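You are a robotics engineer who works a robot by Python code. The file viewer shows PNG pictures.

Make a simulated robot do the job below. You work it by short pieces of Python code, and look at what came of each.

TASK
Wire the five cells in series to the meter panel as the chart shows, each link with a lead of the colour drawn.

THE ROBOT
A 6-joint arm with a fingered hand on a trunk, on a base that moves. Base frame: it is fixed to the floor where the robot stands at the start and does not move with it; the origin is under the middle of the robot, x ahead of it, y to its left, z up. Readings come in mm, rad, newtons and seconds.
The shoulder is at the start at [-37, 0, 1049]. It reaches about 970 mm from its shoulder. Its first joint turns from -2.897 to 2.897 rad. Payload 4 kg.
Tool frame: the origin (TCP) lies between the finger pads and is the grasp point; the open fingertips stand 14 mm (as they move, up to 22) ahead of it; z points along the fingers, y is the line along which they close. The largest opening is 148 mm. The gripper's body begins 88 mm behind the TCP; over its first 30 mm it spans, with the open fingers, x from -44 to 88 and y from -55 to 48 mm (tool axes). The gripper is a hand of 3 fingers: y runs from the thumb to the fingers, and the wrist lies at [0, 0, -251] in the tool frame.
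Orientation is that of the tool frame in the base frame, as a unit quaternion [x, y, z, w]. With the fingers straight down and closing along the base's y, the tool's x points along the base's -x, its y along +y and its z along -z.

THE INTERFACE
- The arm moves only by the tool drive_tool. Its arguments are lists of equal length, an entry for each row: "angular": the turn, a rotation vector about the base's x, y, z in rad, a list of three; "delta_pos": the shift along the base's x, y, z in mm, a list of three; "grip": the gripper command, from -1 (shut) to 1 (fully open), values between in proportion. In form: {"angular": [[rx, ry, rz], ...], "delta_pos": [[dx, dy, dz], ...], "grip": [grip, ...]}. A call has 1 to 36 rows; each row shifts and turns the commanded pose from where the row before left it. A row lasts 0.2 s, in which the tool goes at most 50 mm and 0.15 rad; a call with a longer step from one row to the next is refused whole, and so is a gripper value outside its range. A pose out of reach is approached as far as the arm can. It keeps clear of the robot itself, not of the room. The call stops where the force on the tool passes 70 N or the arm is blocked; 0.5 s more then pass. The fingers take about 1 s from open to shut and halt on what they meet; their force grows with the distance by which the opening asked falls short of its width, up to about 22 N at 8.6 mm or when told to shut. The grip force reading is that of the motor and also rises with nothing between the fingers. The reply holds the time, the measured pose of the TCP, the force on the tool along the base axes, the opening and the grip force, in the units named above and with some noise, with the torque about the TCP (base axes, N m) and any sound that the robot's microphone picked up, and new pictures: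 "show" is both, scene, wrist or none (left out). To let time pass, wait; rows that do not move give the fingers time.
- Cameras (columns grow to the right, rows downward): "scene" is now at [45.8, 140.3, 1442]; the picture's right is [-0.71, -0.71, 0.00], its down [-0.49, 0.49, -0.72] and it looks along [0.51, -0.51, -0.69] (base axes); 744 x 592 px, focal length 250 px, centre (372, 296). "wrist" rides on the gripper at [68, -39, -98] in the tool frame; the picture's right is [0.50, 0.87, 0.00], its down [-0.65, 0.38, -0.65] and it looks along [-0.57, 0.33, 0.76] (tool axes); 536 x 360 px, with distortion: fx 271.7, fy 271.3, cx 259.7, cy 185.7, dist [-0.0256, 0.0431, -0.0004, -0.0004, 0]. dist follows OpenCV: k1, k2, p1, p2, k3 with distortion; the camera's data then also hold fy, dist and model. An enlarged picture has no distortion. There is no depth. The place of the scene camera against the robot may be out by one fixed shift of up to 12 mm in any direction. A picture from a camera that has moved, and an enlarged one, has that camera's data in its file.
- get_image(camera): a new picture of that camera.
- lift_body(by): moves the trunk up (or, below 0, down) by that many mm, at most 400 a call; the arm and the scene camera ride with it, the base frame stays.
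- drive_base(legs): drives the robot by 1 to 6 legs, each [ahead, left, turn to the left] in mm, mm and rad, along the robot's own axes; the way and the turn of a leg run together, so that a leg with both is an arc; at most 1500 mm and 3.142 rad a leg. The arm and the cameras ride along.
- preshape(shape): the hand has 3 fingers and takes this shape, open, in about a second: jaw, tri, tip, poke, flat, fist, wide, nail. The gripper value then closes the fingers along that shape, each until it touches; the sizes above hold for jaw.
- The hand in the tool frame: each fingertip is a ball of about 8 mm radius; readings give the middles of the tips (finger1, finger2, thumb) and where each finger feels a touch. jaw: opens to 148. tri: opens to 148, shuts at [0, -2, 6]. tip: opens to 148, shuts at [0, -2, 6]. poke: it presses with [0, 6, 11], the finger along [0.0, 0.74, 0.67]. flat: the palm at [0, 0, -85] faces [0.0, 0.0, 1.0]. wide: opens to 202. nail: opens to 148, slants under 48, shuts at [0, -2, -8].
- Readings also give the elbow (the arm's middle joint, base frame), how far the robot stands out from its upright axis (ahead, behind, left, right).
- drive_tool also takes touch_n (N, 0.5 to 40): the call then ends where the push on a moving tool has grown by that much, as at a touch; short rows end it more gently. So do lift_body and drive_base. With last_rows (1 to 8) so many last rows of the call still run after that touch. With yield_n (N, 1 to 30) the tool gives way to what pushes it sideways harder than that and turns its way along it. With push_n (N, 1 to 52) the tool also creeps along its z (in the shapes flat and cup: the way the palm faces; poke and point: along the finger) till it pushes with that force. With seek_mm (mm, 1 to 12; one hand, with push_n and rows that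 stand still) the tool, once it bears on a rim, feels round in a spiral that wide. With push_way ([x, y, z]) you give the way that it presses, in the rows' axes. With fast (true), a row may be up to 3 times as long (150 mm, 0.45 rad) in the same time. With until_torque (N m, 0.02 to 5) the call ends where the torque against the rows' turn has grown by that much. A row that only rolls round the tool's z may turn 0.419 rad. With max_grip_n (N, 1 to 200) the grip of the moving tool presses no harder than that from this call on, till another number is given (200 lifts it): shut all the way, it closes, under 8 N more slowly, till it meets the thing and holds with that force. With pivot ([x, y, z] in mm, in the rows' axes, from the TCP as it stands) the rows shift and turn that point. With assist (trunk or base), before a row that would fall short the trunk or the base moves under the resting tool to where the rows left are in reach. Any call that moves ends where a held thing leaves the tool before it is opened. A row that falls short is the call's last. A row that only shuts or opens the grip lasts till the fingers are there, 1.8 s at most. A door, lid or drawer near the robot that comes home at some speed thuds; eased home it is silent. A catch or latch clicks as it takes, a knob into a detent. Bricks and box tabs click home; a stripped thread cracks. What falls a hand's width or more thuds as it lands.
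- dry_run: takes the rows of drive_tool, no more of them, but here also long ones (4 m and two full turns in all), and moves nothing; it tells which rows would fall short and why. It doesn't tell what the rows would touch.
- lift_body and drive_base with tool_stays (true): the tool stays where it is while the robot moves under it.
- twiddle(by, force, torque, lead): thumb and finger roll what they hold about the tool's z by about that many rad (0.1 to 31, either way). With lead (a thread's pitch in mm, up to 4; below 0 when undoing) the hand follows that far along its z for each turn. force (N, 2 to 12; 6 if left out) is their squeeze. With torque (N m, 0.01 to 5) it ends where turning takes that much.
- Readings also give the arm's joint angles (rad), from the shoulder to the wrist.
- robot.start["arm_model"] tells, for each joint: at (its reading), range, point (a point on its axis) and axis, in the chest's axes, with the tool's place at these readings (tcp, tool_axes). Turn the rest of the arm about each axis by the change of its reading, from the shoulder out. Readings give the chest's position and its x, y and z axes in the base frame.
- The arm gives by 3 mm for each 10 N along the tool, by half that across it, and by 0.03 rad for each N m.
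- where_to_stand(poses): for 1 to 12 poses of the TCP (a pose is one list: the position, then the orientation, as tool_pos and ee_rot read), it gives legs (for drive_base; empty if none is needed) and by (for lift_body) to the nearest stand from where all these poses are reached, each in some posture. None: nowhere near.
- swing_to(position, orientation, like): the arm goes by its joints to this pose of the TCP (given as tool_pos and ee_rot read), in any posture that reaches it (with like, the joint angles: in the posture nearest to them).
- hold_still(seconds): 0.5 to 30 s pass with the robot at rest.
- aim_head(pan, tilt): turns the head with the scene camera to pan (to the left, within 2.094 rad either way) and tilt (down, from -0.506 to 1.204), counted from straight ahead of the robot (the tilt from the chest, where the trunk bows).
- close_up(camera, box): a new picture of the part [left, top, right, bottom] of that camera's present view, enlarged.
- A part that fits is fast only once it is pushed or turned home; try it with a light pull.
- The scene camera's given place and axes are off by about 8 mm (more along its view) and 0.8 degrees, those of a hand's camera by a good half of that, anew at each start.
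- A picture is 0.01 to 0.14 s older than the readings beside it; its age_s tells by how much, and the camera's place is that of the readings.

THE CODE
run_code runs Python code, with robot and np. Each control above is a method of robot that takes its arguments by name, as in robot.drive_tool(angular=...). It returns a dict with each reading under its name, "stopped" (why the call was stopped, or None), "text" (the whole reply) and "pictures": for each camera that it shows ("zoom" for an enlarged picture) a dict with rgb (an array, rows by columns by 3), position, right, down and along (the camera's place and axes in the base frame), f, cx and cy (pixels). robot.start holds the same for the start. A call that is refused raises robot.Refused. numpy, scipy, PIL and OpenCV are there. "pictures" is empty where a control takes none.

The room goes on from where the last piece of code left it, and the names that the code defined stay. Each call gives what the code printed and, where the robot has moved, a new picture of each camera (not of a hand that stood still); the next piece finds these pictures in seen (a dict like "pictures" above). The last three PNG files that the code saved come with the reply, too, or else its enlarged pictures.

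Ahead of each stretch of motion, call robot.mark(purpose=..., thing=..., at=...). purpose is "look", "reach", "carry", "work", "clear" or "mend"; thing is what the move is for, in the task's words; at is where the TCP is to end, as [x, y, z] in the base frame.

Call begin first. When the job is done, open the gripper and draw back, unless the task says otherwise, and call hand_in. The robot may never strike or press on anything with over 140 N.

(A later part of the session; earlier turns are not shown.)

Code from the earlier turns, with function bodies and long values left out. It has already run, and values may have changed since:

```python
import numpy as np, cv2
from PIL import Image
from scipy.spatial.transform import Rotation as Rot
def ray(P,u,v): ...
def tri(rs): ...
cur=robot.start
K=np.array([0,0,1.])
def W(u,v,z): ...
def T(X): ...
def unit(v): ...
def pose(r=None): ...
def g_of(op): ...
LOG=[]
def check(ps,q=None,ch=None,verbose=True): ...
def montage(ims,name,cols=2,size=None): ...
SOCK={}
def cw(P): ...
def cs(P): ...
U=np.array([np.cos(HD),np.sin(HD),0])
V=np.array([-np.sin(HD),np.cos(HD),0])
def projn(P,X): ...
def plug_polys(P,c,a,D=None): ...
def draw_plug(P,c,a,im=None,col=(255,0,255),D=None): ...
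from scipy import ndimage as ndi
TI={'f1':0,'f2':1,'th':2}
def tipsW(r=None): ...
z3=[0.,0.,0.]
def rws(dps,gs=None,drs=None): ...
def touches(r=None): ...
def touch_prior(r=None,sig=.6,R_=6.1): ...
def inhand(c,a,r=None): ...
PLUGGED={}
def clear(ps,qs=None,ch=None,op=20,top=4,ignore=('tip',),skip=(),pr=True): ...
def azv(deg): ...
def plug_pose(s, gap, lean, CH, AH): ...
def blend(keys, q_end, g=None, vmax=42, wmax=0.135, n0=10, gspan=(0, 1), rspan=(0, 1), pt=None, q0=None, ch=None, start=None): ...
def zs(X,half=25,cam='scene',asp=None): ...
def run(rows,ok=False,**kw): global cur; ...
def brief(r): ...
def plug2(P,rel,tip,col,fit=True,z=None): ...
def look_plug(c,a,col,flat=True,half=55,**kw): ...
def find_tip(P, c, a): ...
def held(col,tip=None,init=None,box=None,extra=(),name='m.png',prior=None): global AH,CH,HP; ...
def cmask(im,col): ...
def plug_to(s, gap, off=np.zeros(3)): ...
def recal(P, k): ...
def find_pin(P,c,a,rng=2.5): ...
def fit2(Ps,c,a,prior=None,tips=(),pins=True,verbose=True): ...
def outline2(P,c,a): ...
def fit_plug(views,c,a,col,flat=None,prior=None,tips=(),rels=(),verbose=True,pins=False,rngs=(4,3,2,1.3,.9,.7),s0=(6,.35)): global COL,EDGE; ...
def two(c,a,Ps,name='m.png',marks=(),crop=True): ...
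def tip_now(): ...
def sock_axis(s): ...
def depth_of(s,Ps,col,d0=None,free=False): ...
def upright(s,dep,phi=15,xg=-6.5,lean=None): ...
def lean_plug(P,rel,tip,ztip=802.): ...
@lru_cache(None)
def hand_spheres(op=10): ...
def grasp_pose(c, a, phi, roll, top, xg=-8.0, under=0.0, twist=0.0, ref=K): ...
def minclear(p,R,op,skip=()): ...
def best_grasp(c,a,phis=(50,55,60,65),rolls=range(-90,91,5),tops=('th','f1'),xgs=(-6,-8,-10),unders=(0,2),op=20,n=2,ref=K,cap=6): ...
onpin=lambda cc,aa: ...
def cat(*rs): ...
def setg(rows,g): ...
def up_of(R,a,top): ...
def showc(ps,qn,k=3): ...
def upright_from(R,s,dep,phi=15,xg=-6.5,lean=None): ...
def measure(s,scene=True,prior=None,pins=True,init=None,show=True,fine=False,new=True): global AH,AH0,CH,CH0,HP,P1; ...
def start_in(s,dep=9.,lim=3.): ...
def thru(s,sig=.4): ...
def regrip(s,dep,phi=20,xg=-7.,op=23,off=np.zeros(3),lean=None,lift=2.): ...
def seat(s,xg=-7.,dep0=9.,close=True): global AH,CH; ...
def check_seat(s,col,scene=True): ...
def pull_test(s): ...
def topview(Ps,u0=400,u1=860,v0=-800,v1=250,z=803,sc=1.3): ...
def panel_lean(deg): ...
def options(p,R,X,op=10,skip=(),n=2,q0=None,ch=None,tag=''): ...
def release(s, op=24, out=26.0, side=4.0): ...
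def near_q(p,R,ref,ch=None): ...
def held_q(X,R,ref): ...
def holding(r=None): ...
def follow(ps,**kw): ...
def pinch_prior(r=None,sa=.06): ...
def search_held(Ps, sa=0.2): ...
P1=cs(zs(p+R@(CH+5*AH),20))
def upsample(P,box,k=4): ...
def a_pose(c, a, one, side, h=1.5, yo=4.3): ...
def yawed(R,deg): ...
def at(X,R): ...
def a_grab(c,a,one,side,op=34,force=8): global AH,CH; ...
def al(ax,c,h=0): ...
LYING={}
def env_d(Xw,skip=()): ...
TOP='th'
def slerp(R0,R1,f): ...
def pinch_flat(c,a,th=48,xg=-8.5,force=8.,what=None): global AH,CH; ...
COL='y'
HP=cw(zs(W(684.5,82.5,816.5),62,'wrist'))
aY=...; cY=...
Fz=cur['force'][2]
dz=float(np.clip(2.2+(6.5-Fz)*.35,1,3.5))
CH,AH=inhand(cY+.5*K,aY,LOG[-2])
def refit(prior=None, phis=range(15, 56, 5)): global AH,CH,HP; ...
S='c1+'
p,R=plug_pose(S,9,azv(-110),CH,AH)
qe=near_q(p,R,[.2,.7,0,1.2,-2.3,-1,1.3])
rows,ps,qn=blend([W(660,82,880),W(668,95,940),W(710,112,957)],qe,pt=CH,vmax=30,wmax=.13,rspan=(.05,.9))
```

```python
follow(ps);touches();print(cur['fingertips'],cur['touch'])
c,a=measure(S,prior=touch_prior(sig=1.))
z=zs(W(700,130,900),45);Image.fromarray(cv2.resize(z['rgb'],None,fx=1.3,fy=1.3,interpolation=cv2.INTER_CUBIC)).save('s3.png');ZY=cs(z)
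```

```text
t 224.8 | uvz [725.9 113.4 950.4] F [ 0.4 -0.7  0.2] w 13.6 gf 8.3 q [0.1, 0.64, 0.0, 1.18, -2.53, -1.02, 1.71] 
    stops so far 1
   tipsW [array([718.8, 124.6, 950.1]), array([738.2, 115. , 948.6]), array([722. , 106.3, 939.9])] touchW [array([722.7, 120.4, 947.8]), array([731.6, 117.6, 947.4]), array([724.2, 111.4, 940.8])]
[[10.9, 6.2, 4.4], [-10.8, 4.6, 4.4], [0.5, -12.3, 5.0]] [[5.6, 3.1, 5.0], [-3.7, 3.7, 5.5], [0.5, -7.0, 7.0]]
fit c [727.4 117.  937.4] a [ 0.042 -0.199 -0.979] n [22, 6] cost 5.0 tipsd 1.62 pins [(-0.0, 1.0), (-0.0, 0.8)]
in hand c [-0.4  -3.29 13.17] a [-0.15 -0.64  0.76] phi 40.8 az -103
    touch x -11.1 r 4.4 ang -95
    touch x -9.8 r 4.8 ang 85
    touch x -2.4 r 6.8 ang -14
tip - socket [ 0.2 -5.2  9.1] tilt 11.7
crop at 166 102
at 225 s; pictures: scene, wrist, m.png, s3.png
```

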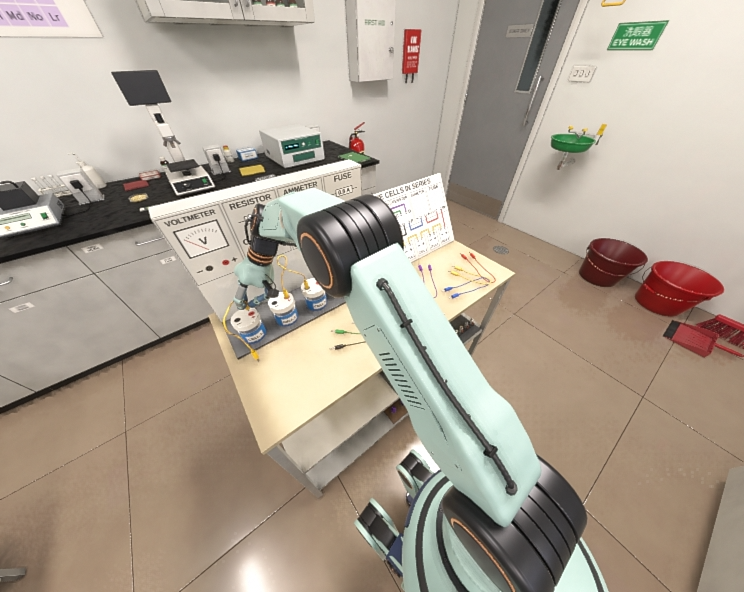

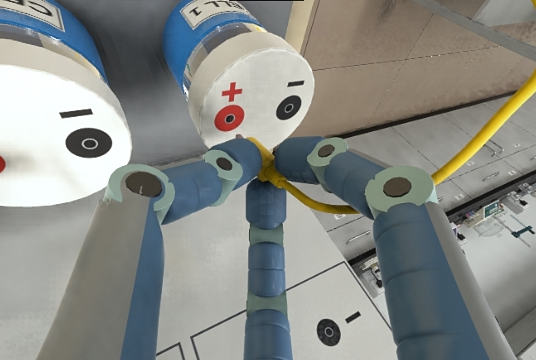

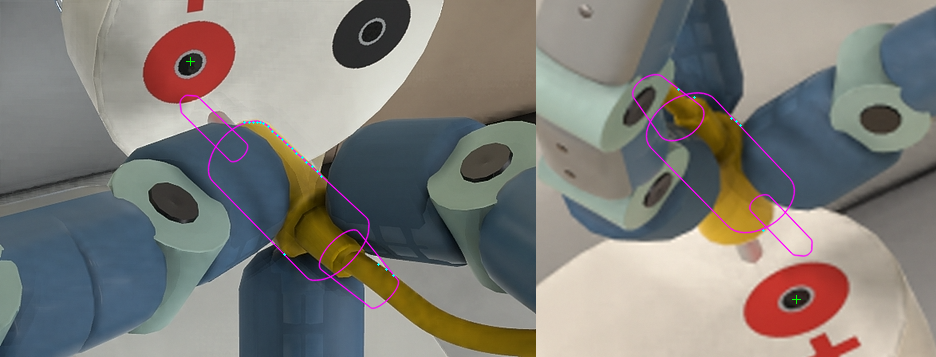

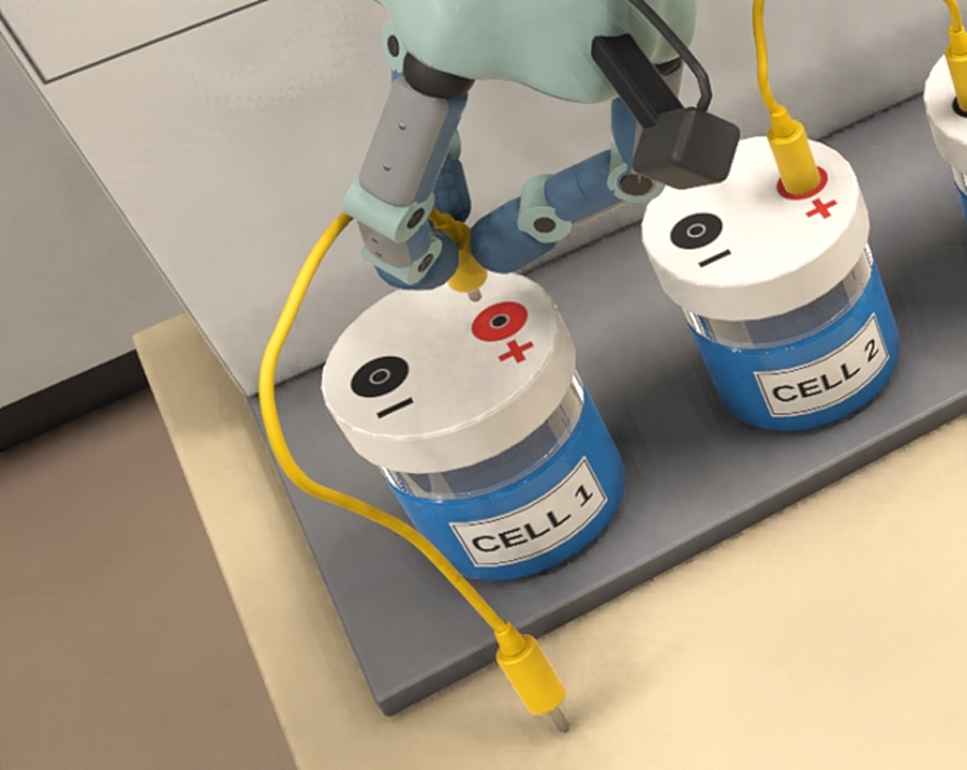

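```python
p,R=pose();tp=tri([(HP,215,114),(P1,385,361)]) if False else None
```

```text
at 225 s; pictures: none, as the robot has not moved
```

```python
tp,e=tri([ray(HP,214,113),ray(P1,386,361)]);print('tip',T(tp-SOCK[S]),e)
p,R=pose();tc=np.mean([p+R@np.array(t) for t in cur['touch']],0);a=unit(tp-tc);c=tp-28.7*a
c,a=fit_plug([HP,P1],c,a,'y',prior=touch_prior(sig=1.),tips=[(0,np.array([213,112.])),(1,np.array([386,362.]))],rngs=(3,2,1.3,.9,.7))
c,a=measure(S,prior=touch_prior(sig=1.),init=(c,a),fine=True,new=False)
```

```text
tip [7.8 2.7 6.2] [0.1, 0.1]
fit c [730.1 118.3 932.4] a [ 0.256  0.035 -0.966] n [30, 24] cost 12.4 tipsd 0.43 pins 
fit c [730.4 118.3 931.9] a [ 0.29   0.039 -0.956] n [33, 24] cost 7.5 tipsd 0.30 pins [None, (-0.0, 1.7)]
in hand c [-2.86 -4.   19.06] a [-0.28 -0.35  0.89] phi 26.8 az -129
    touch x -17.4 r 4.0 ang -148
    touch x -14.6 r 5.6 ang 77
    touch x -10.7 r 7.2 ang -39
tip - socket [10.4  3.   4.3] tilt 17.0
crop at 155 115
at 225 s; pictures: m.png
```

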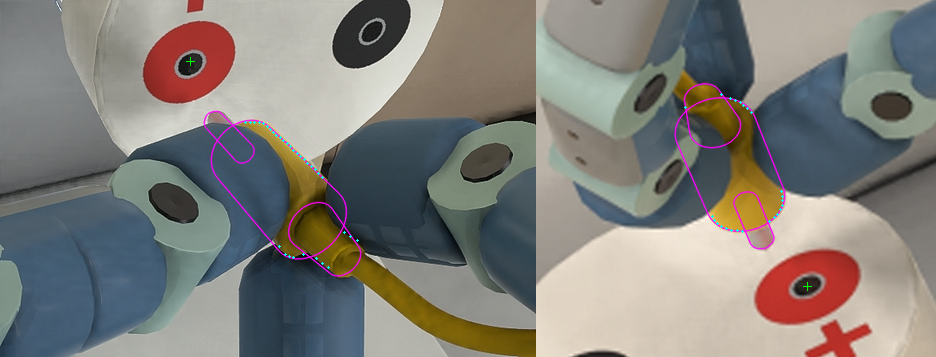

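```python
HP=cw(zs(c+5*a,40,'wrist'));P1=cs(zs(c+8*a,17))
for P in(HP,P1): print('view',T(unit(c-P['position'])),np.linalg.norm(c-P['position']).round())
for pr in(None,touch_prior(sig=1.5)):
    for dd in(-3,3):
        c2,a2=fit_plug([HP,P1],c+dd*unit(c-HP['position']),a,'y',prior=pr,pins=True,rngs=(2,1.5,1.2,1.,.8,.7),s0=(6,.2));print('  tip',T(c2+29*a2-SOCK[S]))
ims=[]
for P in(HP,P1):
    im=draw_plug(P,c2,a2);q=projn(P,c2+3*a2)[0];h=170;x=int(np.clip(q[0]-h,0,im.shape[1]-2*h));y=int(np.clip(q[1]-h,0,im.shape[0]-2*h))
    ims.append(cv2.resize(im[y:y+2*h,x:x+2*h],None,fx=2.2,fy=2.2,interpolation=cv2.INTER_CUBIC))
montage(ims,'m.png',2)
```

```text
view [ 0.7  0.4 -0.6] 139.0
view [ 0.8 -0.  -0.6] 793.0
fit c [730.3 118.3 931.8] a [ 0.298  0.038 -0.954] n [31, 24] cost 3.7 tipsd 0.32 pins [None, (-0.0, 1.6)]
  tip [10.6  2.9  4.3]
fit c [730.3 118.3 931.8] a [ 0.298  0.037 -0.954] n [31, 24] cost 3.7 tipsd 0.32 pins [None, (-0.0, 1.6)]
  tip [10.6  2.9  4.3]
fit c [730.4 118.3 931.8] a [ 0.297  0.04  -0.954] n [32, 24] cost 5.7 tipsd 0.32 pins [None, (0.1, 1.6)]
  tip [10.6  3.   4.3]
fit c [730.3 118.3 931.8] a [ 0.296  0.038 -0.954] n [32, 24] cost 5.5 tipsd 0.31 pins [None, (-0.0, 1.6)]
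  tip [10.6  2.9  4.3]
at 225 s; pictures: m.png
```

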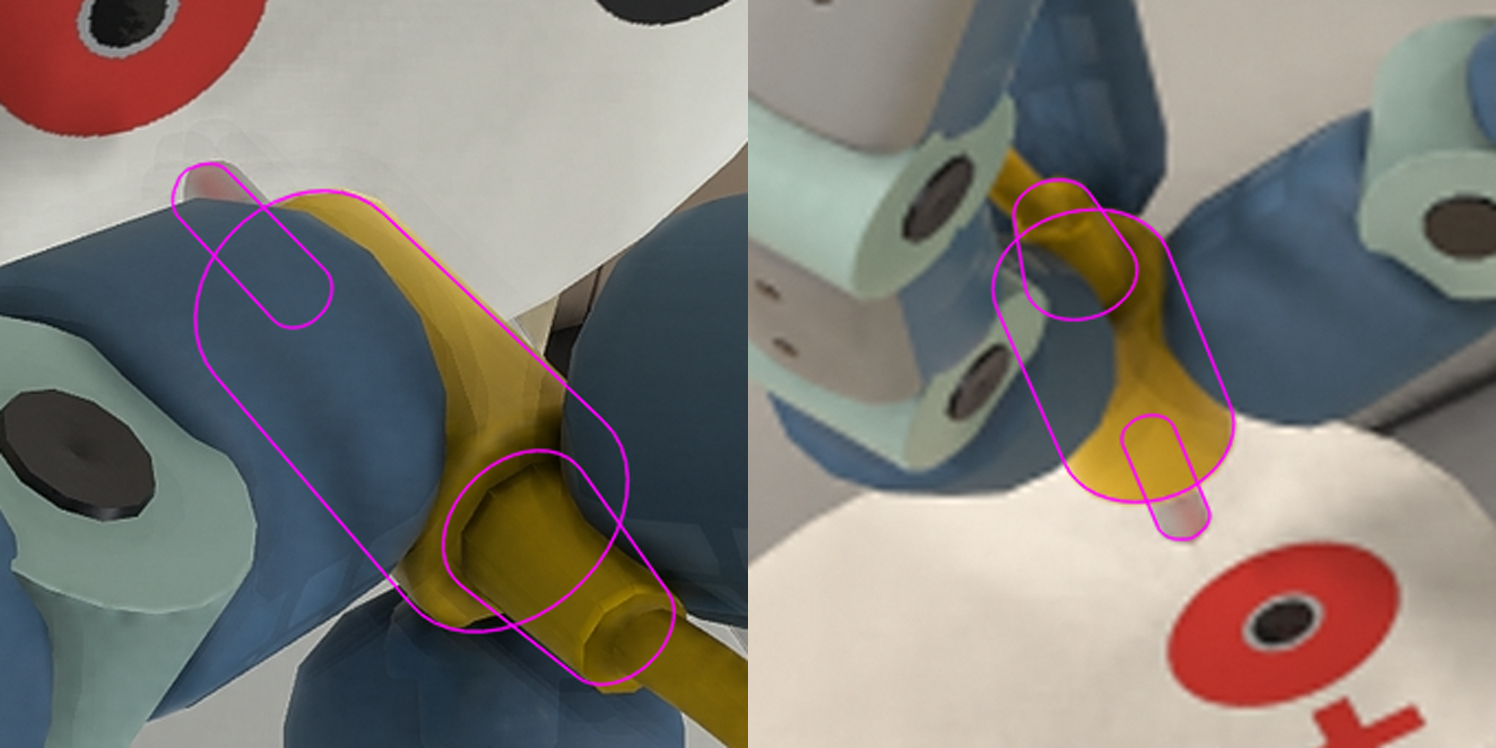

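```python
CH,AH=inhand(c2,a2);p0,R0=pose();p1,R1=plug_to(S,3.);t0=tip_now();t1=SOCK[S]+3*K;th_=CH+29*AH
ps=[(p0,R0)]
for f in(.12,.35,.62,.87,1.):
    R=slerp(R0,R1,f);ps.append((t0+(t1-t0)*f+2*np.sin(np.pi*f)*K-R@th_,R))
qs=check(ps);clear(ps,qs,op=14);print(T(R1[:,2]))
robot.mark(purpose='carry',thing='yellow plug to cell 1 plus',at=[float(x) for x in p1])
follow(ps);touches();print(cur['fingertips'],cur['touch'])
c,a=measure(S,prior=touch_prior(sig=3.))
```

```text
rows 5 err 0.0002 step 0.17 qend [ 0.1   0.94  0.    0.57 -2.66 -1.55  2.04] min [ 0.1   0.64  0.    0.57 -2.66 -1.55  1.71] max [ 0.11  0.94  0.    1.18 -2.53 -1.03  2.04] min|q6| 1.03
clear [('cell1', (29, 'tip', 0)), ('panel', (35, 'arm', 5)), ('cell2', (41, 'fin', 0)), ('plug c2+', (46, 'fin', 0))]
[-0.1  0.4 -0.9]
t 226.2 | uvz [728.1 114.2 950.9] F [0.5 0.4 0.2] w 13.6 gf 7.9 q [0.09, 0.92, 0.0, 0.6, -2.67, -1.52, 2.05] 
    stops so far 1
   tipsW [array([721.2, 125.5, 952.2]), array([739.4, 115.6, 945.5]), array([721.3, 106.7, 942.3])] touchW [array([724.4, 120.7, 949.2]), array([732. , 117.3, 946.1]), array([724. , 111.6, 943.1])]
[[10.9, 6.2, 4.4], [-10.8, 4.6, 4.4], [0.5, -12.3, 5.0]] [[5.4, 2.8, 4.7], [-3.5, 2.6, 5.3], [0.3, -6.8, 6.2]]
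fit c [726.4 117.6 933.8] a [ 0.002  0.005 -1.   ] n [30, 39] cost 12.8 tipsd 0.34 pins [None, (-0.0, 2.8)]
in hand c [-2.   -4.08 16.89] a [-0.28 -0.34  0.9 ] phi 26.3 az -130
    touch x -15.4 r 3.8 ang -160
    touch x -12.2 r 5.6 ang 76
    touch x -9.3 r 6.4 ang -34
tip - socket [-1.9  1.3  5. ] tilt 0.3
crop at 158 108
at 226 s; pictures: scene, wrist, m.png
```

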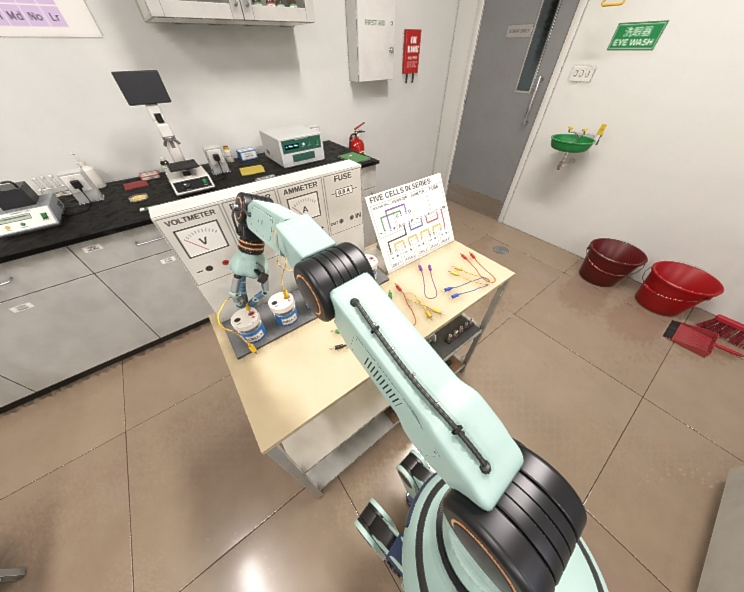

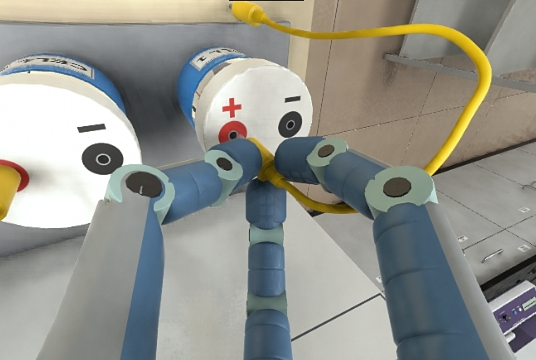

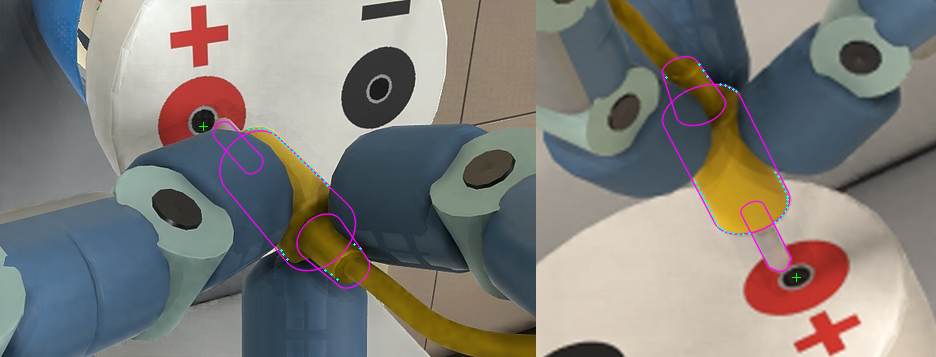

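```python
def hole_off(P,n,rng=2.5):
    # offset (mm, along the picture's right and down) of the socket as seen from where it is drawn
    nrm=K if n[0]=='c' else U;X=SOCK[n];dep=(X-P['position'])@P['along'];k=P['f']/dep;g=P['rgb'].astype(float);h,w=g.shape[:2]
    q=projn(P,X)[0]
    if dep<20 or not(0<q[0]<w and 0<q[1]<h): return None
    G=ndi.gaussian_filter(g,(.7,.7,0));b1=unit(np.cross(nrm,V));b2=np.cross(nrm,b1);an=np.linspace(0,2*np.pi,48,endpoint=False);dirs=np.outer(np.cos(an),b1)+np.outer(np.sin(an),b2)
    ring=lambda r:projn(P,X+r*dirs)
    samp=lambda Q,ch:ndi.map_coordinates(G[...,ch],[Q[...,1],Q[...,0]],order=1,mode='nearest')
    r1,r2,r3,r4=ring(1.85),ring(2.65),ring(8.8),ring(9.8);o=np.zeros(2)
    for R_,st in((rng,.2),(.24,.04)):
        xs=np.arange(-R_,R_+1e-6,st);O=(np.stack(np.meshgrid(xs,xs),-1).reshape(-1,2)+o);D=O[:,None]*k
        a=np.clip((samp(r2+D,1)-samp(r1+D,1))/90,-.5,1)*(samp(r1+D,0)<110);b=np.clip((samp(r4+D,1)-samp(r3+D,1))/110,-.5,1)*(samp(r4+D,0)>120)
        sc=a.mean(1)+b.mean(1);j=np.argmax(sc);o=O[j]
    return o,sc[j]
def local(P,names,pr=True):
    out=[]
    for n in names:
        r=hole_off(P,n)
        if r and r[1]>.45: out.append((n,r[0],r[1]))
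    if pr: print('   holes',[(n,o.round(2).tolist(),round(s,2)) for n,o,s in out])
    if not out: return P
    w=np.array([s**2/(1+(np.linalg.norm(SOCK[n]-SOCK[names[0]])/25)**2) for n,o,s in out]);o=(np.array([x[1] for x in out])*w[:,None]).sum(0)/w.sum()
    Q=dict(P);Q['position']=P['position']-o[0]*P['right']-o[1]*P['down'];return Q
def near_socks(s): return sorted([n for n in SOCK if n==s or (n not in PLUGGED and np.linalg.norm(SOCK[n]-SOCK[s])<75)],key=lambda n:np.linalg.norm(SOCK[n]-SOCK[s]))
def aim(s,scene=True,prior=None,new=True,init=None):
    global HP,P1
    p,R=pose();c,a=(p+R@CH,R@AH) if init is None else init
    if new:
        HP=cw(zs(c+12*a,60,'wrist'))
        if scene: P1=cs(zs(c+14*a,17))
    HP=local(HP,near_socks(s))
    if scene: P1=local(P1,near_socks(s))
    if scene: c,a=fit_plug([HP,P1],c,a,COL,prior=prior,rngs=(3.5,2.5,2),verbose=False)
    return measure(s,scene=scene,prior=prior,init=(c,a),fine=scene,new=False)
c,a=aim(S,prior=touch_prior(sig=3.),new=False)
```

```text
holes [('c1+', [-0.06, -1.06], np.float64(1.51)), ('c1-', [0.1, -1.18], np.float64(1.95))]
   holes [('c1+', [-0.02, -0.14], np.float64(1.72)), ('c1-', [-0.02, -0.1], np.float64(1.89))]
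fit c [727.5 117.6 932.6] a [ 0.011  0.007 -1.   ] n [30, 38] cost 6.7 tipsd 0.29 pins [None, (-0.0, 2.8)]
in hand c [-3.34 -3.96 17.87] a [-0.29 -0.34  0.9 ] phi 26.4 az -131
    touch x -16.6 r 4.4 ang -150
    touch x -13.4 r 4.6 ang 75
    touch x -10.6 r 6.8 ang -43
tip - socket [-0.5  1.3  3.7] tilt 0.7
crop at 158 108
at 226 s; pictures: m.png
```

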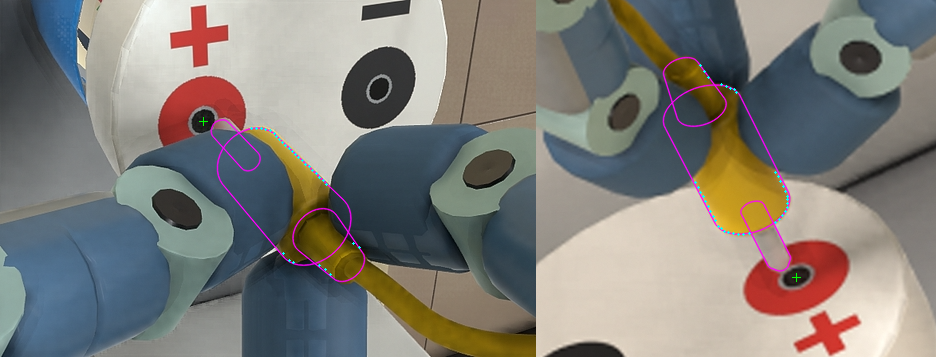

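```python
d=start_in(S,dep=10);touches();print(cur['fingertips'],cur['touch'])
c,a=aim(S,prior=touch_prior(sig=3.))
```

```text
t 228.2 | uvz [730.  112.1 940.1] F [-0.4  0.2 -2. ] w 13.0 gf 8.1 q [0.1, 0.93, 0.0, 0.63, -2.67, -1.5, 2.03] STOP: stopped in row 6: the force on the tool changed by as much as was asked; the commanded pos
    stops so far 1
tip [ 1.3 -0.9 -7. ]
   tipsW [array([723.9, 123.2, 941.6]), array([741.3, 113.4, 934.7]), array([723.2, 104.6, 931.5])] touchW [array([726.4, 119. , 938.3]), array([734.6, 115.1, 935.5]), array([725.7, 109.2, 931.6])]
[[10.2, 6.5, 4.1], [-10.8, 4.6, 4.4], [0.5, -12.3, 5.0]] [[5.4, 3.2, 5.0], [-4.1, 3.1, 5.0], [0.2, -7.3, 6.7]]
   holes [('c1+', [-0.14, -0.58], np.float64(0.59)), ('c1-', [-0.02, -0.38], np.float64(1.64))]
   holes [('c1+', [-0.1, 0.02], np.float64(1.09)), ('c1-', [-0.02, -0.06], np.float64(1.9))]
fit c [728.6 115.7 921.2] a [ 0.02   0.021 -1.   ] n [30, 38] cost 8.1 tipsd 0.32 pins [None, (0.1, 1.3)]
in hand c [-2.71 -4.32 18.65] a [-0.29 -0.32  0.9 ] phi 25.7 az -133
    touch x -17.1 r 4.1 ang -168
    touch x -14.3 r 6.3 ang 73
    touch x -10.7 r 6.8 ang -38
tip - socket [ 0.8 -0.1 -7.7] tilt 1.7
crop at 157 96
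at 228 s; pictures: scene, wrist, m.png
```

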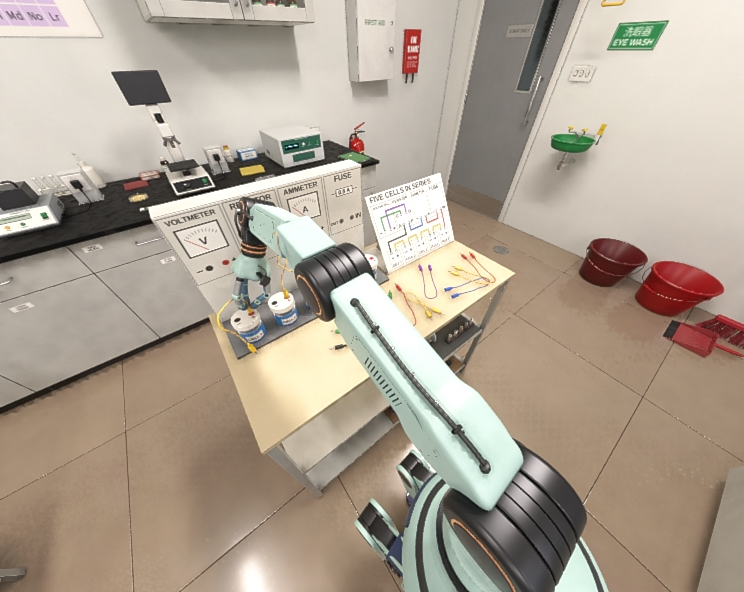

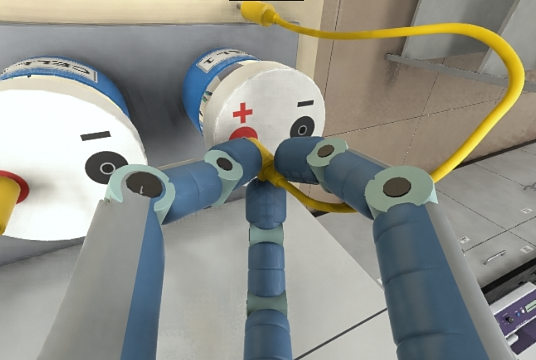

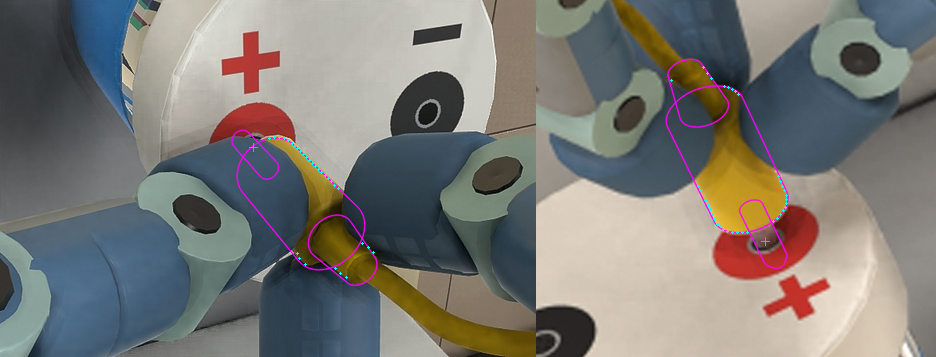

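```python
r=run(rws([-2.2*K]*7),touch_n=17,ok=True);touches();print(cur['fingertips'],cur['touch'])
HP=local(cw(zs(SOCK[S]+12*K,60,'wrist')),near_socks(S)[1:]);P1=local(cs(zs(SOCK[S]+12*K,17)),near_socks(S)[1:])
c,a,dep=depth_of(S,[HP,P1],'y',free=True);two(c,a,[HP,P1])
```

```text
t 230.2 | uvz [728.9 111.1 929.4] F [-0.2  0.7  9.2] w 13.5 gf 7.6 q [0.1, 0.93, 0.0, 0.65, -2.66, -1.48, 2.01] 
    stops so far 1
   tipsW [array([722.9, 122.9, 931.3]), array([738.9, 114.2, 925.4]), array([723. , 104.4, 922.2])] touchW [array([723.7, 120.3, 927.9]), array([733.9, 115.3, 925.2]), array([725.7, 110.5, 922.3])]
[[10.4, 7.3, 4.0], [-8.7, 5.9, 4.0], [0.4, -10.7, 4.0]] [[7.7, 4.4, 5.8], [-3.9, 4.3, 5.1], [0.5, -4.5, 6.3]]
   holes [('c1-', [-0.62, -0.46], np.float64(1.05))]
   holes [('c1-', [0.02, -0.06], np.float64(1.91))]
fit c [728.5 116.1 913.3] a [ 0.011  0.014 -1.   ] n [30, 37] cost 8.9 tipsd 0.31 pins 
depth 15.6 (scan 16.2) tilt 1.0
crop at 187 142
at 230 s; pictures: scene, wrist, m.png
```

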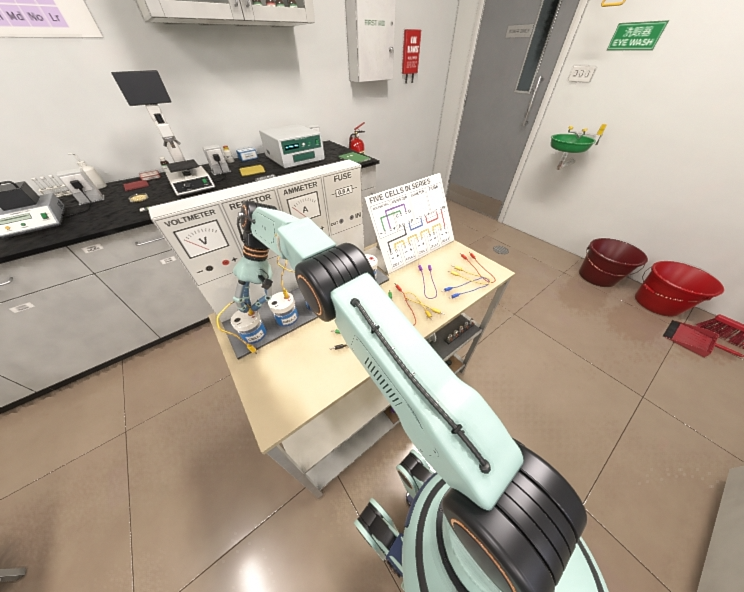

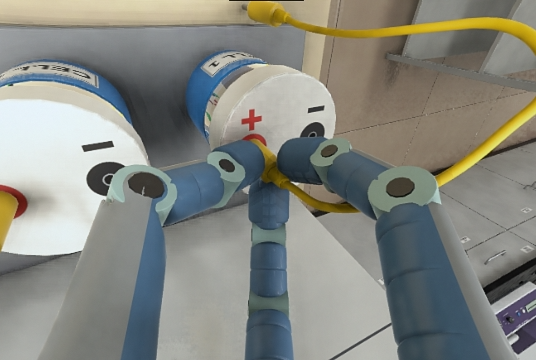

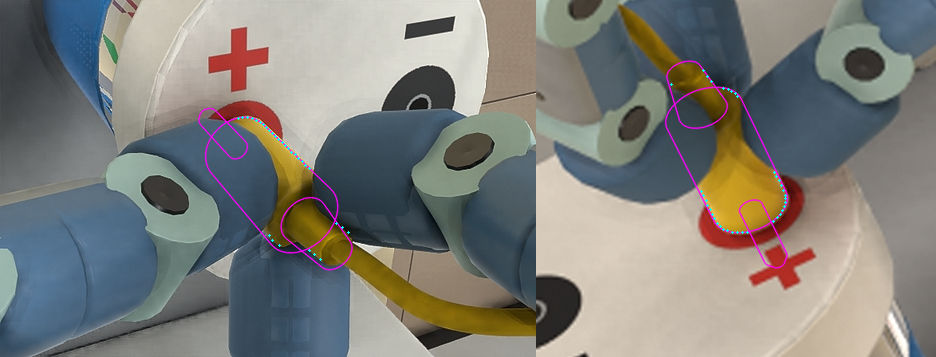

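```python
print([ (i,x.get('heard')) for i,x in enumerate(LOG) if x.get('heard')])
r=run(rws([-1.3*K]*4),touch_n=9,ok=True);touches();print(cur['fingertips'],cur['touch'])
HP=local(cw(zs(SOCK[S]+12*K,60,'wrist')),near_socks(S)[1:]);P1=local(cs(zs(SOCK[S]+12*K,17)),near_socks(S)[1:])
c,a,dep=depth_of(S,[HP,P1],'y',free=True);two(c,a,[HP,P1])
```

```text
[(33, 'snap'), (38, 'pop'), (41, 'snap'), (54, 'snap')]
t 231.3 | uvz [729.7 111.7 927.1] F [ 0.3 -0.6 15.2] w 13.9 gf 9.0 q [0.1, 0.93, 0.0, 0.65, -2.66, -1.47, 2.01] 
    stops so far 1
   tipsW [array([722. , 123.2, 929.4]), array([739.8, 114.7, 923.2]), array([725.3, 105.2, 920.1])] touchW [array([724.5, 122. , 926.4]), array([734.9, 115.8, 922.7]), array([726.7, 110.3, 919.5])]
[[11.9, 6.3, 3.7], [-8.7, 5.9, 4.0], [-0.7, -9.8, 3.7]] [[8.4, 5.5, 5.6], [-4.2, 4.2, 5.3], [-0.1, -5.3, 6.4]]
   holes [('c1-', [0.98, -0.54], np.float64(0.91))]
   holes [('c1-', [-0.06, -0.14], np.float64(1.92))]
fit c [728.4 116.4 912.3] a [ 0.025 -0.002 -1.   ] n [30, 37] cost 9.2 tipsd 0.31 pins 
depth 16.6 (scan 17.0) tilt 1.5
crop at 186 147
at 231 s; pictures: scene, wrist, m.png
```

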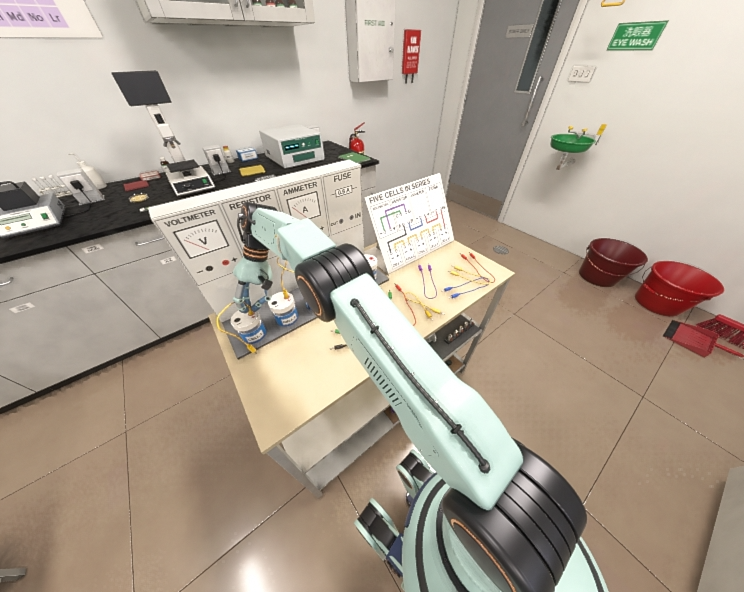

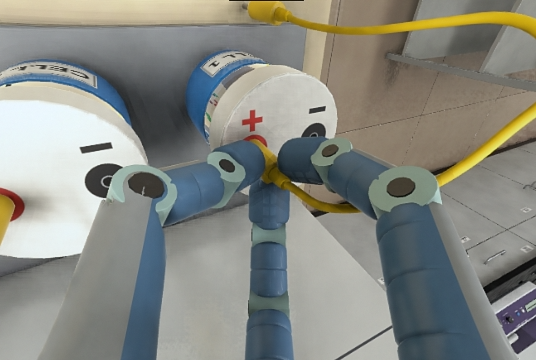

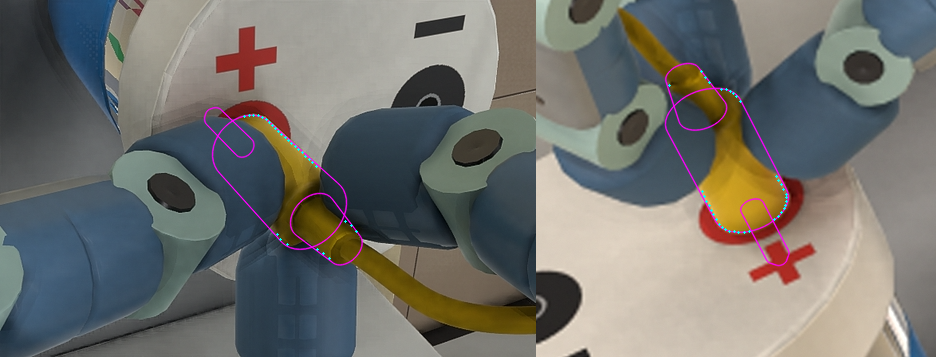

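```python
for i in(-3,-2,-1): print(LOG[i]['text'][:420].replace('\n',' | '),'\n');print([k for k in LOG[i] if k not in robot.start])
for i in range(31,44): r=LOG[i];print(i,r['time'],T(pose(r)[0]),T(r.get('mean force',r['force'])),r.get('heard'),(r['stopped'] or '')[:60])
for i in range(49,58): r=LOG[i];print(i,r['time'],T(pose(r)[0]),T(r.get('mean force',r['force'])),r.get('heard'),(r['stopped'] or '')[:60])
```

```text
time: 228.2 | tool_pos: [738.4, 16.7, 940.1] | ee_rot: [0.294, 0.928, 0.214, -0.086] | force: [-0.4, 0.3, -2.0] | torque: [-0.02, -0.03, -0.02] | grip_width: 13.0 | gripper_force: 8.1 | shape: jaw | fingertips: [[10.2, 6.5, 4.1], [-10.8, 4.6, 4.4], [0.5, -12.3, 5.0]] | touch: [[5.4, 3.2, 5.0], [-4.1, 3.1, 5.0], [0.2, -7.3, 6.7]] | joint angles: [0.096, 0.927, 0.0, 0.628, -2.667, -1.501, 2.032] | elbow: [398.8, -60.8, 1182.7] | joints allow  

['touch', "joints allow a turn about the tool's z of", 'stops so far', 'stopped in row 6']
time: 230.2 | tool_pos: [737.1, 15.9, 929.4] | ee_rot: [0.293, 0.928, 0.215, -0.085] | force: [-0.1, 0.7, 9.2] | torque: [0.05, -0.01, -0.03] | grip_width: 13.5 | gripper_force: 7.6 | shape: jaw | fingertips: [[10.4, 7.3, 4.0], [-8.7, 5.9, 4.0], [0.4, -10.7, 4.0]] | touch: [[7.7, 4.4, 5.8], [-3.9, 4.3, 5.1], [0.5, -4.5, 6.3]] | joint angles: [0.098, 0.929, 0.0, 0.654, -2.66, -1.475, 2.014] | elbow: [398.7, -62.5, 1183.9] | joints allow a tu 

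['touch', "joints allow a turn about the tool's z of", 'stops so far']
time: 231.3 | tool_pos: [738.0, 16.4, 927.1] | ee_rot: [0.294, 0.927, 0.217, -0.083] | force: [0.2, -0.6, 15.2] | torque: [0.13, 0.06, 0.04] | grip_width: 13.9 | gripper_force: 9.0 | shape: jaw | fingertips: [[11.9, 6.3, 3.7], [-8.7, 5.9, 4.0], [-0.7, -9.8, 3.7]] | touch: [[8.4, 5.5, 5.6], [-4.2, 4.2, 5.3], [-0.1, -5.3, 6.4]] | joint angles: [0.098, 0.934, 0.0, 0.653, -2.66, -1.471, 2.014] | elbow: [399.8, -64.0, 1179.4] | joints allow a tu 

['touch', "joints allow a turn about the tool's z of", 'stops so far']
31 77.0 [729.1   6.9 930.6] [-2.  -1.5 -0.7] None 
32 78.1 [729.3   4.8 927.8] [-1.4 -1.4  5.4] None 
33 79.9 [728.7   5.5 922.4] [-2.7 -1.6 10.2] snap 
34 81.0 [728.7   5.7 922.9] [-2.3 -2.   2.7] None 
35 82.1 [728.8   5.4 922.8] [-1.2 -0.8  0.5] None 
36 83.3 [729.7   7.2 930.3] [-2.  -1.9 -1.2] None 
37 86.0 [729.3   5.1 923. ] [-2.7 -1.7  4.6] None stopped in row 10: the force on the tool changed by as much 
38 89.2 [729.    5.6 940. ] [ 0.1 -0.5  0.6] pop 
39 89.7 [729.7   5.4 941.2] [ 0.6  0.1 -0.4] None 
40 90.7 [728.4   4.7 936.7] [-0.6 -0.4  0.1] None 
41 93.3 [729.1   4.7 921.9] [-0.   0.3  3.3] snap stopped in row 9: the force on the tool changed by as much a
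42 94.7 [729.3   5.  922.4] [-0.4 -0.  -2.5] None 
43 95.5 [729.3   5.1 922.6] [-0.3 -0.3 -0.3] None 
49 109.6 [718.5 -70.9 939.5] [ 0.6 -0.1 -0.4] None 
50 111.3 [718.2 -69.5 924.7] [-0.1 -1.   2.6] None 
51 113.0 [729.5 -64.6 937.7] [-0.5 -0.5 -0.3] None 
52 114.0 [727.2 -64.9 936.8] [-1.1 -0.2 -1. ] None 
53 116.2 [725.8 -65.7 926.1] [-2.1 -1.   1.7] None stopped in row 8: the force on the tool changed by as much a
54 117.6 [726.9 -64.4 921.2] [-4.  -4.2 15.5] snap 
55 118.2 [727.  -64.5 921.7] [-0.4 -2.2  4.2] None 
56 119.6 [725.9 -64.8 923.9] [-1.9 -1.5 -0.4] None 
57 120.5 [727.  -65.2 929.6] [-1.5 -0.6 -4.3] None
at 231 s; pictures: none, as the robot has not moved
```

```python
robot.mark(purpose='work',thing='light pull on the plug in cell 1 plus',at=[float(x) for x in pose()[0]+3*K])
pull_test(S);touches();print(cur['fingertips'],cur['touch'])
HP=local(cw(zs(SOCK[S]+12*K,60,'wrist')),near_socks(S)[1:]);P1=local(cs(zs(SOCK[S]+12*K,17)),near_socks(S)[1:])
c,a,dep=depth_of(S,[HP,P1],'y',free=True);two(c,a,[HP,P1])
```

```text
t 231.9 | uvz [729.8 111.6 927.4] F [0.8 1.5 3.8] w 13.6 gf 7.5 q [0.1, 0.93, 0.0, 0.65, -2.66, -1.48, 2.02] 
    stops so far 1
t 233.3 | uvz [730.  111.9 929.3] F [ 1.   0.8 -2.3] w 12.8 gf 8.3 q [0.1, 0.93, 0.0, 0.65, -2.67, -1.48, 2.02] 
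    stops so far 1
moved by pull 1.9 pull 2.3
   tipsW [array([722.7, 123.3, 929.8]), array([740.7, 114. , 924.7]), array([724.7, 104.9, 921.3])] touchW [array([725. , 118.1, 929. ]), array([735.8, 115. , 924.9]), array([727. , 109.5, 920.8])]
[[11.0, 5.8, 5.2], [-9.9, 5.2, 4.0], [-0.5, -11.0, 4.6]] [[6.7, 2.5, 3.4], [-5.1, 3.8, 4.7], [-0.8, -6.3, 6.8]]
   holes [('c1-', [-0.5, -0.82], np.float64(1.12))]
   holes [('c1-', [0.02, -0.06], np.float64(1.92))]
fit c [728.4 116.1 912.4] a [ 0.02   0.016 -1.   ] n [29, 37] cost 9.5 tipsd 0.29 pins 
depth 16.5 (scan 16.8) tilt 1.5
crop at 189 146
at 233 s; pictures: scene, wrist, m.png
```

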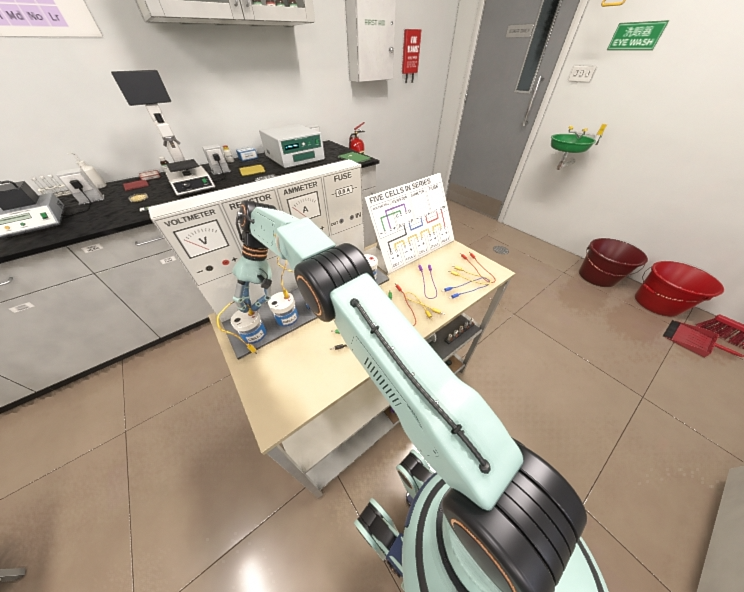

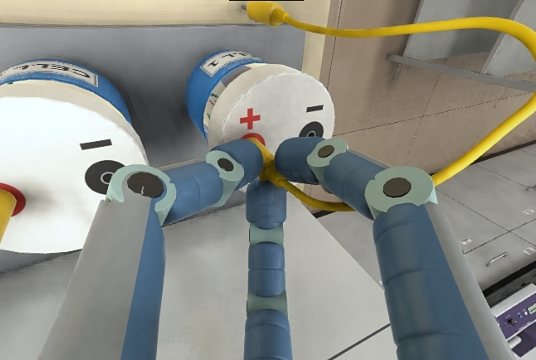

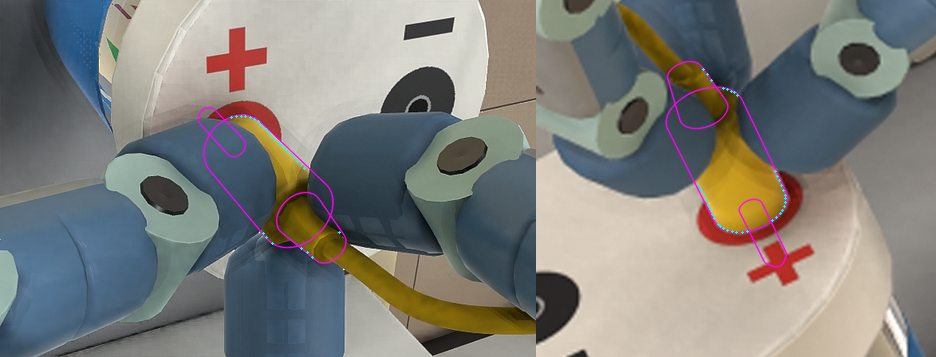

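```python
PLUGGED['c1+']='y'
X0=W(668,165,825);Pq=cs(zs(X0,17));Pw=cw(zs(X0,50,'wrist'))
z=zs(W(700,150,890),45);ZY=cs(z)
montage([Pq['rgb'],cv2.resize(Pw['rgb'],None,fx=1.38,fy=1.38,interpolation=cv2.INTER_CUBIC),z['rgb']],'m.png',2)
```

```text
at 233 s; pictures: m.png
```

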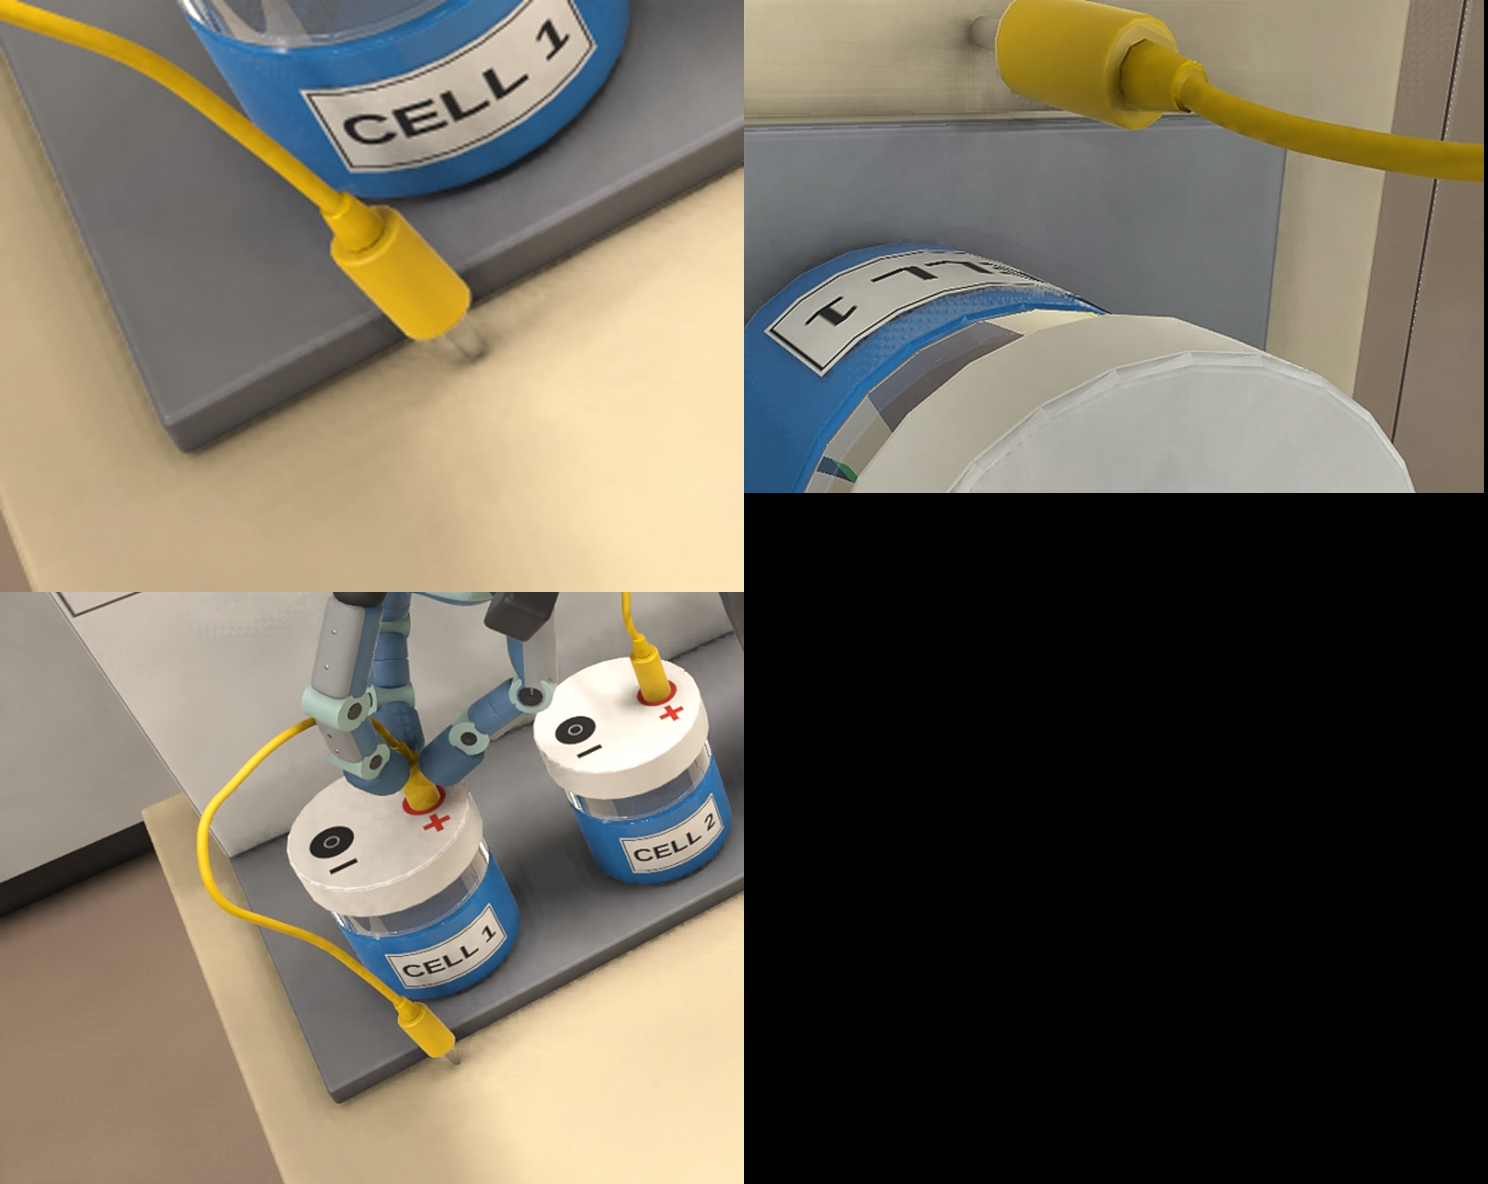

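```python
A_,e1=tri([ray(Pq,338,205),ray(Pw,(1190-744)/1.38,85/1.38)]);B_,e2=tri([ray(Pq,476,356),ray(Pw,(972-744)/1.38,33/1.38)]);print(T(A_),T(B_),e1,e2,np.linalg.norm(A_-B_))
aX=unit(B_-A_);cX=(A_+B_)/2-3*aX
cX,aX=fit_plug([Pw,Pq],cX,aX,'y');two(cX,aX,[Pw,Pq]);print('az %.0f el %.0f'%(np.degrees(np.arctan2(aX@V,aX@U)),np.degrees(np.arcsin(aX[2]))))
# the cord, traced by hand in the head view, for its plane
o=best_grasp(cX,aX,phis=(10,20,30,40),rolls=range(-180,180,10),tops=('th',),xgs=(-6,),unders=(0,),op=26,n=6,cap=12)
```

```text
[671.1 162.1 850.9] [668.4 155.2 798.8] [0.3, 0.3] [0.8, 0.8] 52.64454289624225
fit c [669.5 159.3 828.6] a [-0.072 -0.145 -0.987] n [44, 72] cost 11.9 tipsd 0.21 pins 
crop at 215 109
az -117 el -81
10 th [((13.6, 'tray', 'tip'), 90, -6, 0), ((12.7, 'cell1', 'fin'), 100, -6, 0), ((9.7, 'cell1', 'fin'), 80, -6, 0), ((7.2, 'cell1', 'fin'), 110, -6, 0), ((2.3, 'cell1', 'fin'), 70, -6, 0), ((-0.1, 'cell1', 'fin'), 120, -6, 0)]
20 th [((14.2, 'tray', 'tip'), 80, -6, 0), ((14.2, 'tray', 'tip'), 90, -6, 0), ((14.4, 'tray', 'tip'), 100, -6, 0), ((11.0, 'cell1', 'fin'), 110, -6, 0), ((10.4, 'cell1', 'fin'), 70, -6, 0), ((6.1, 'cell1', 'fin'), 120, -6, 0)]
30 th [((13.0, 'table', 'tip'), 70, -6, 0), ((12.3, 'table', 'tip'), 80, -6, 0), ((11.6, 'table', 'tip'), 90, -6, 0), ((11.0, 'cell1', 'fin'), 60, -6, 0), ((10.9, 'table', 'tip'), 100, -6, 0), ((10.2, 'table', 'tip'), 110, -6, 0)]
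40 th [((9.3, 'table', 'tip'), 60, -6, 0), ((8.8, 'table', 'tip'), 70, -6, 0), ((8.6, 'cell1', 'tip'), 50, -6, 0), ((8.2, 'table', 'tip'), 80, -6, 0), ((7.6, 'table', 'tip'), 90, -6, 0), ((6.9, 'table', 'tip'), 100, -6, 0)]
at 233 s; pictures: m.png
```

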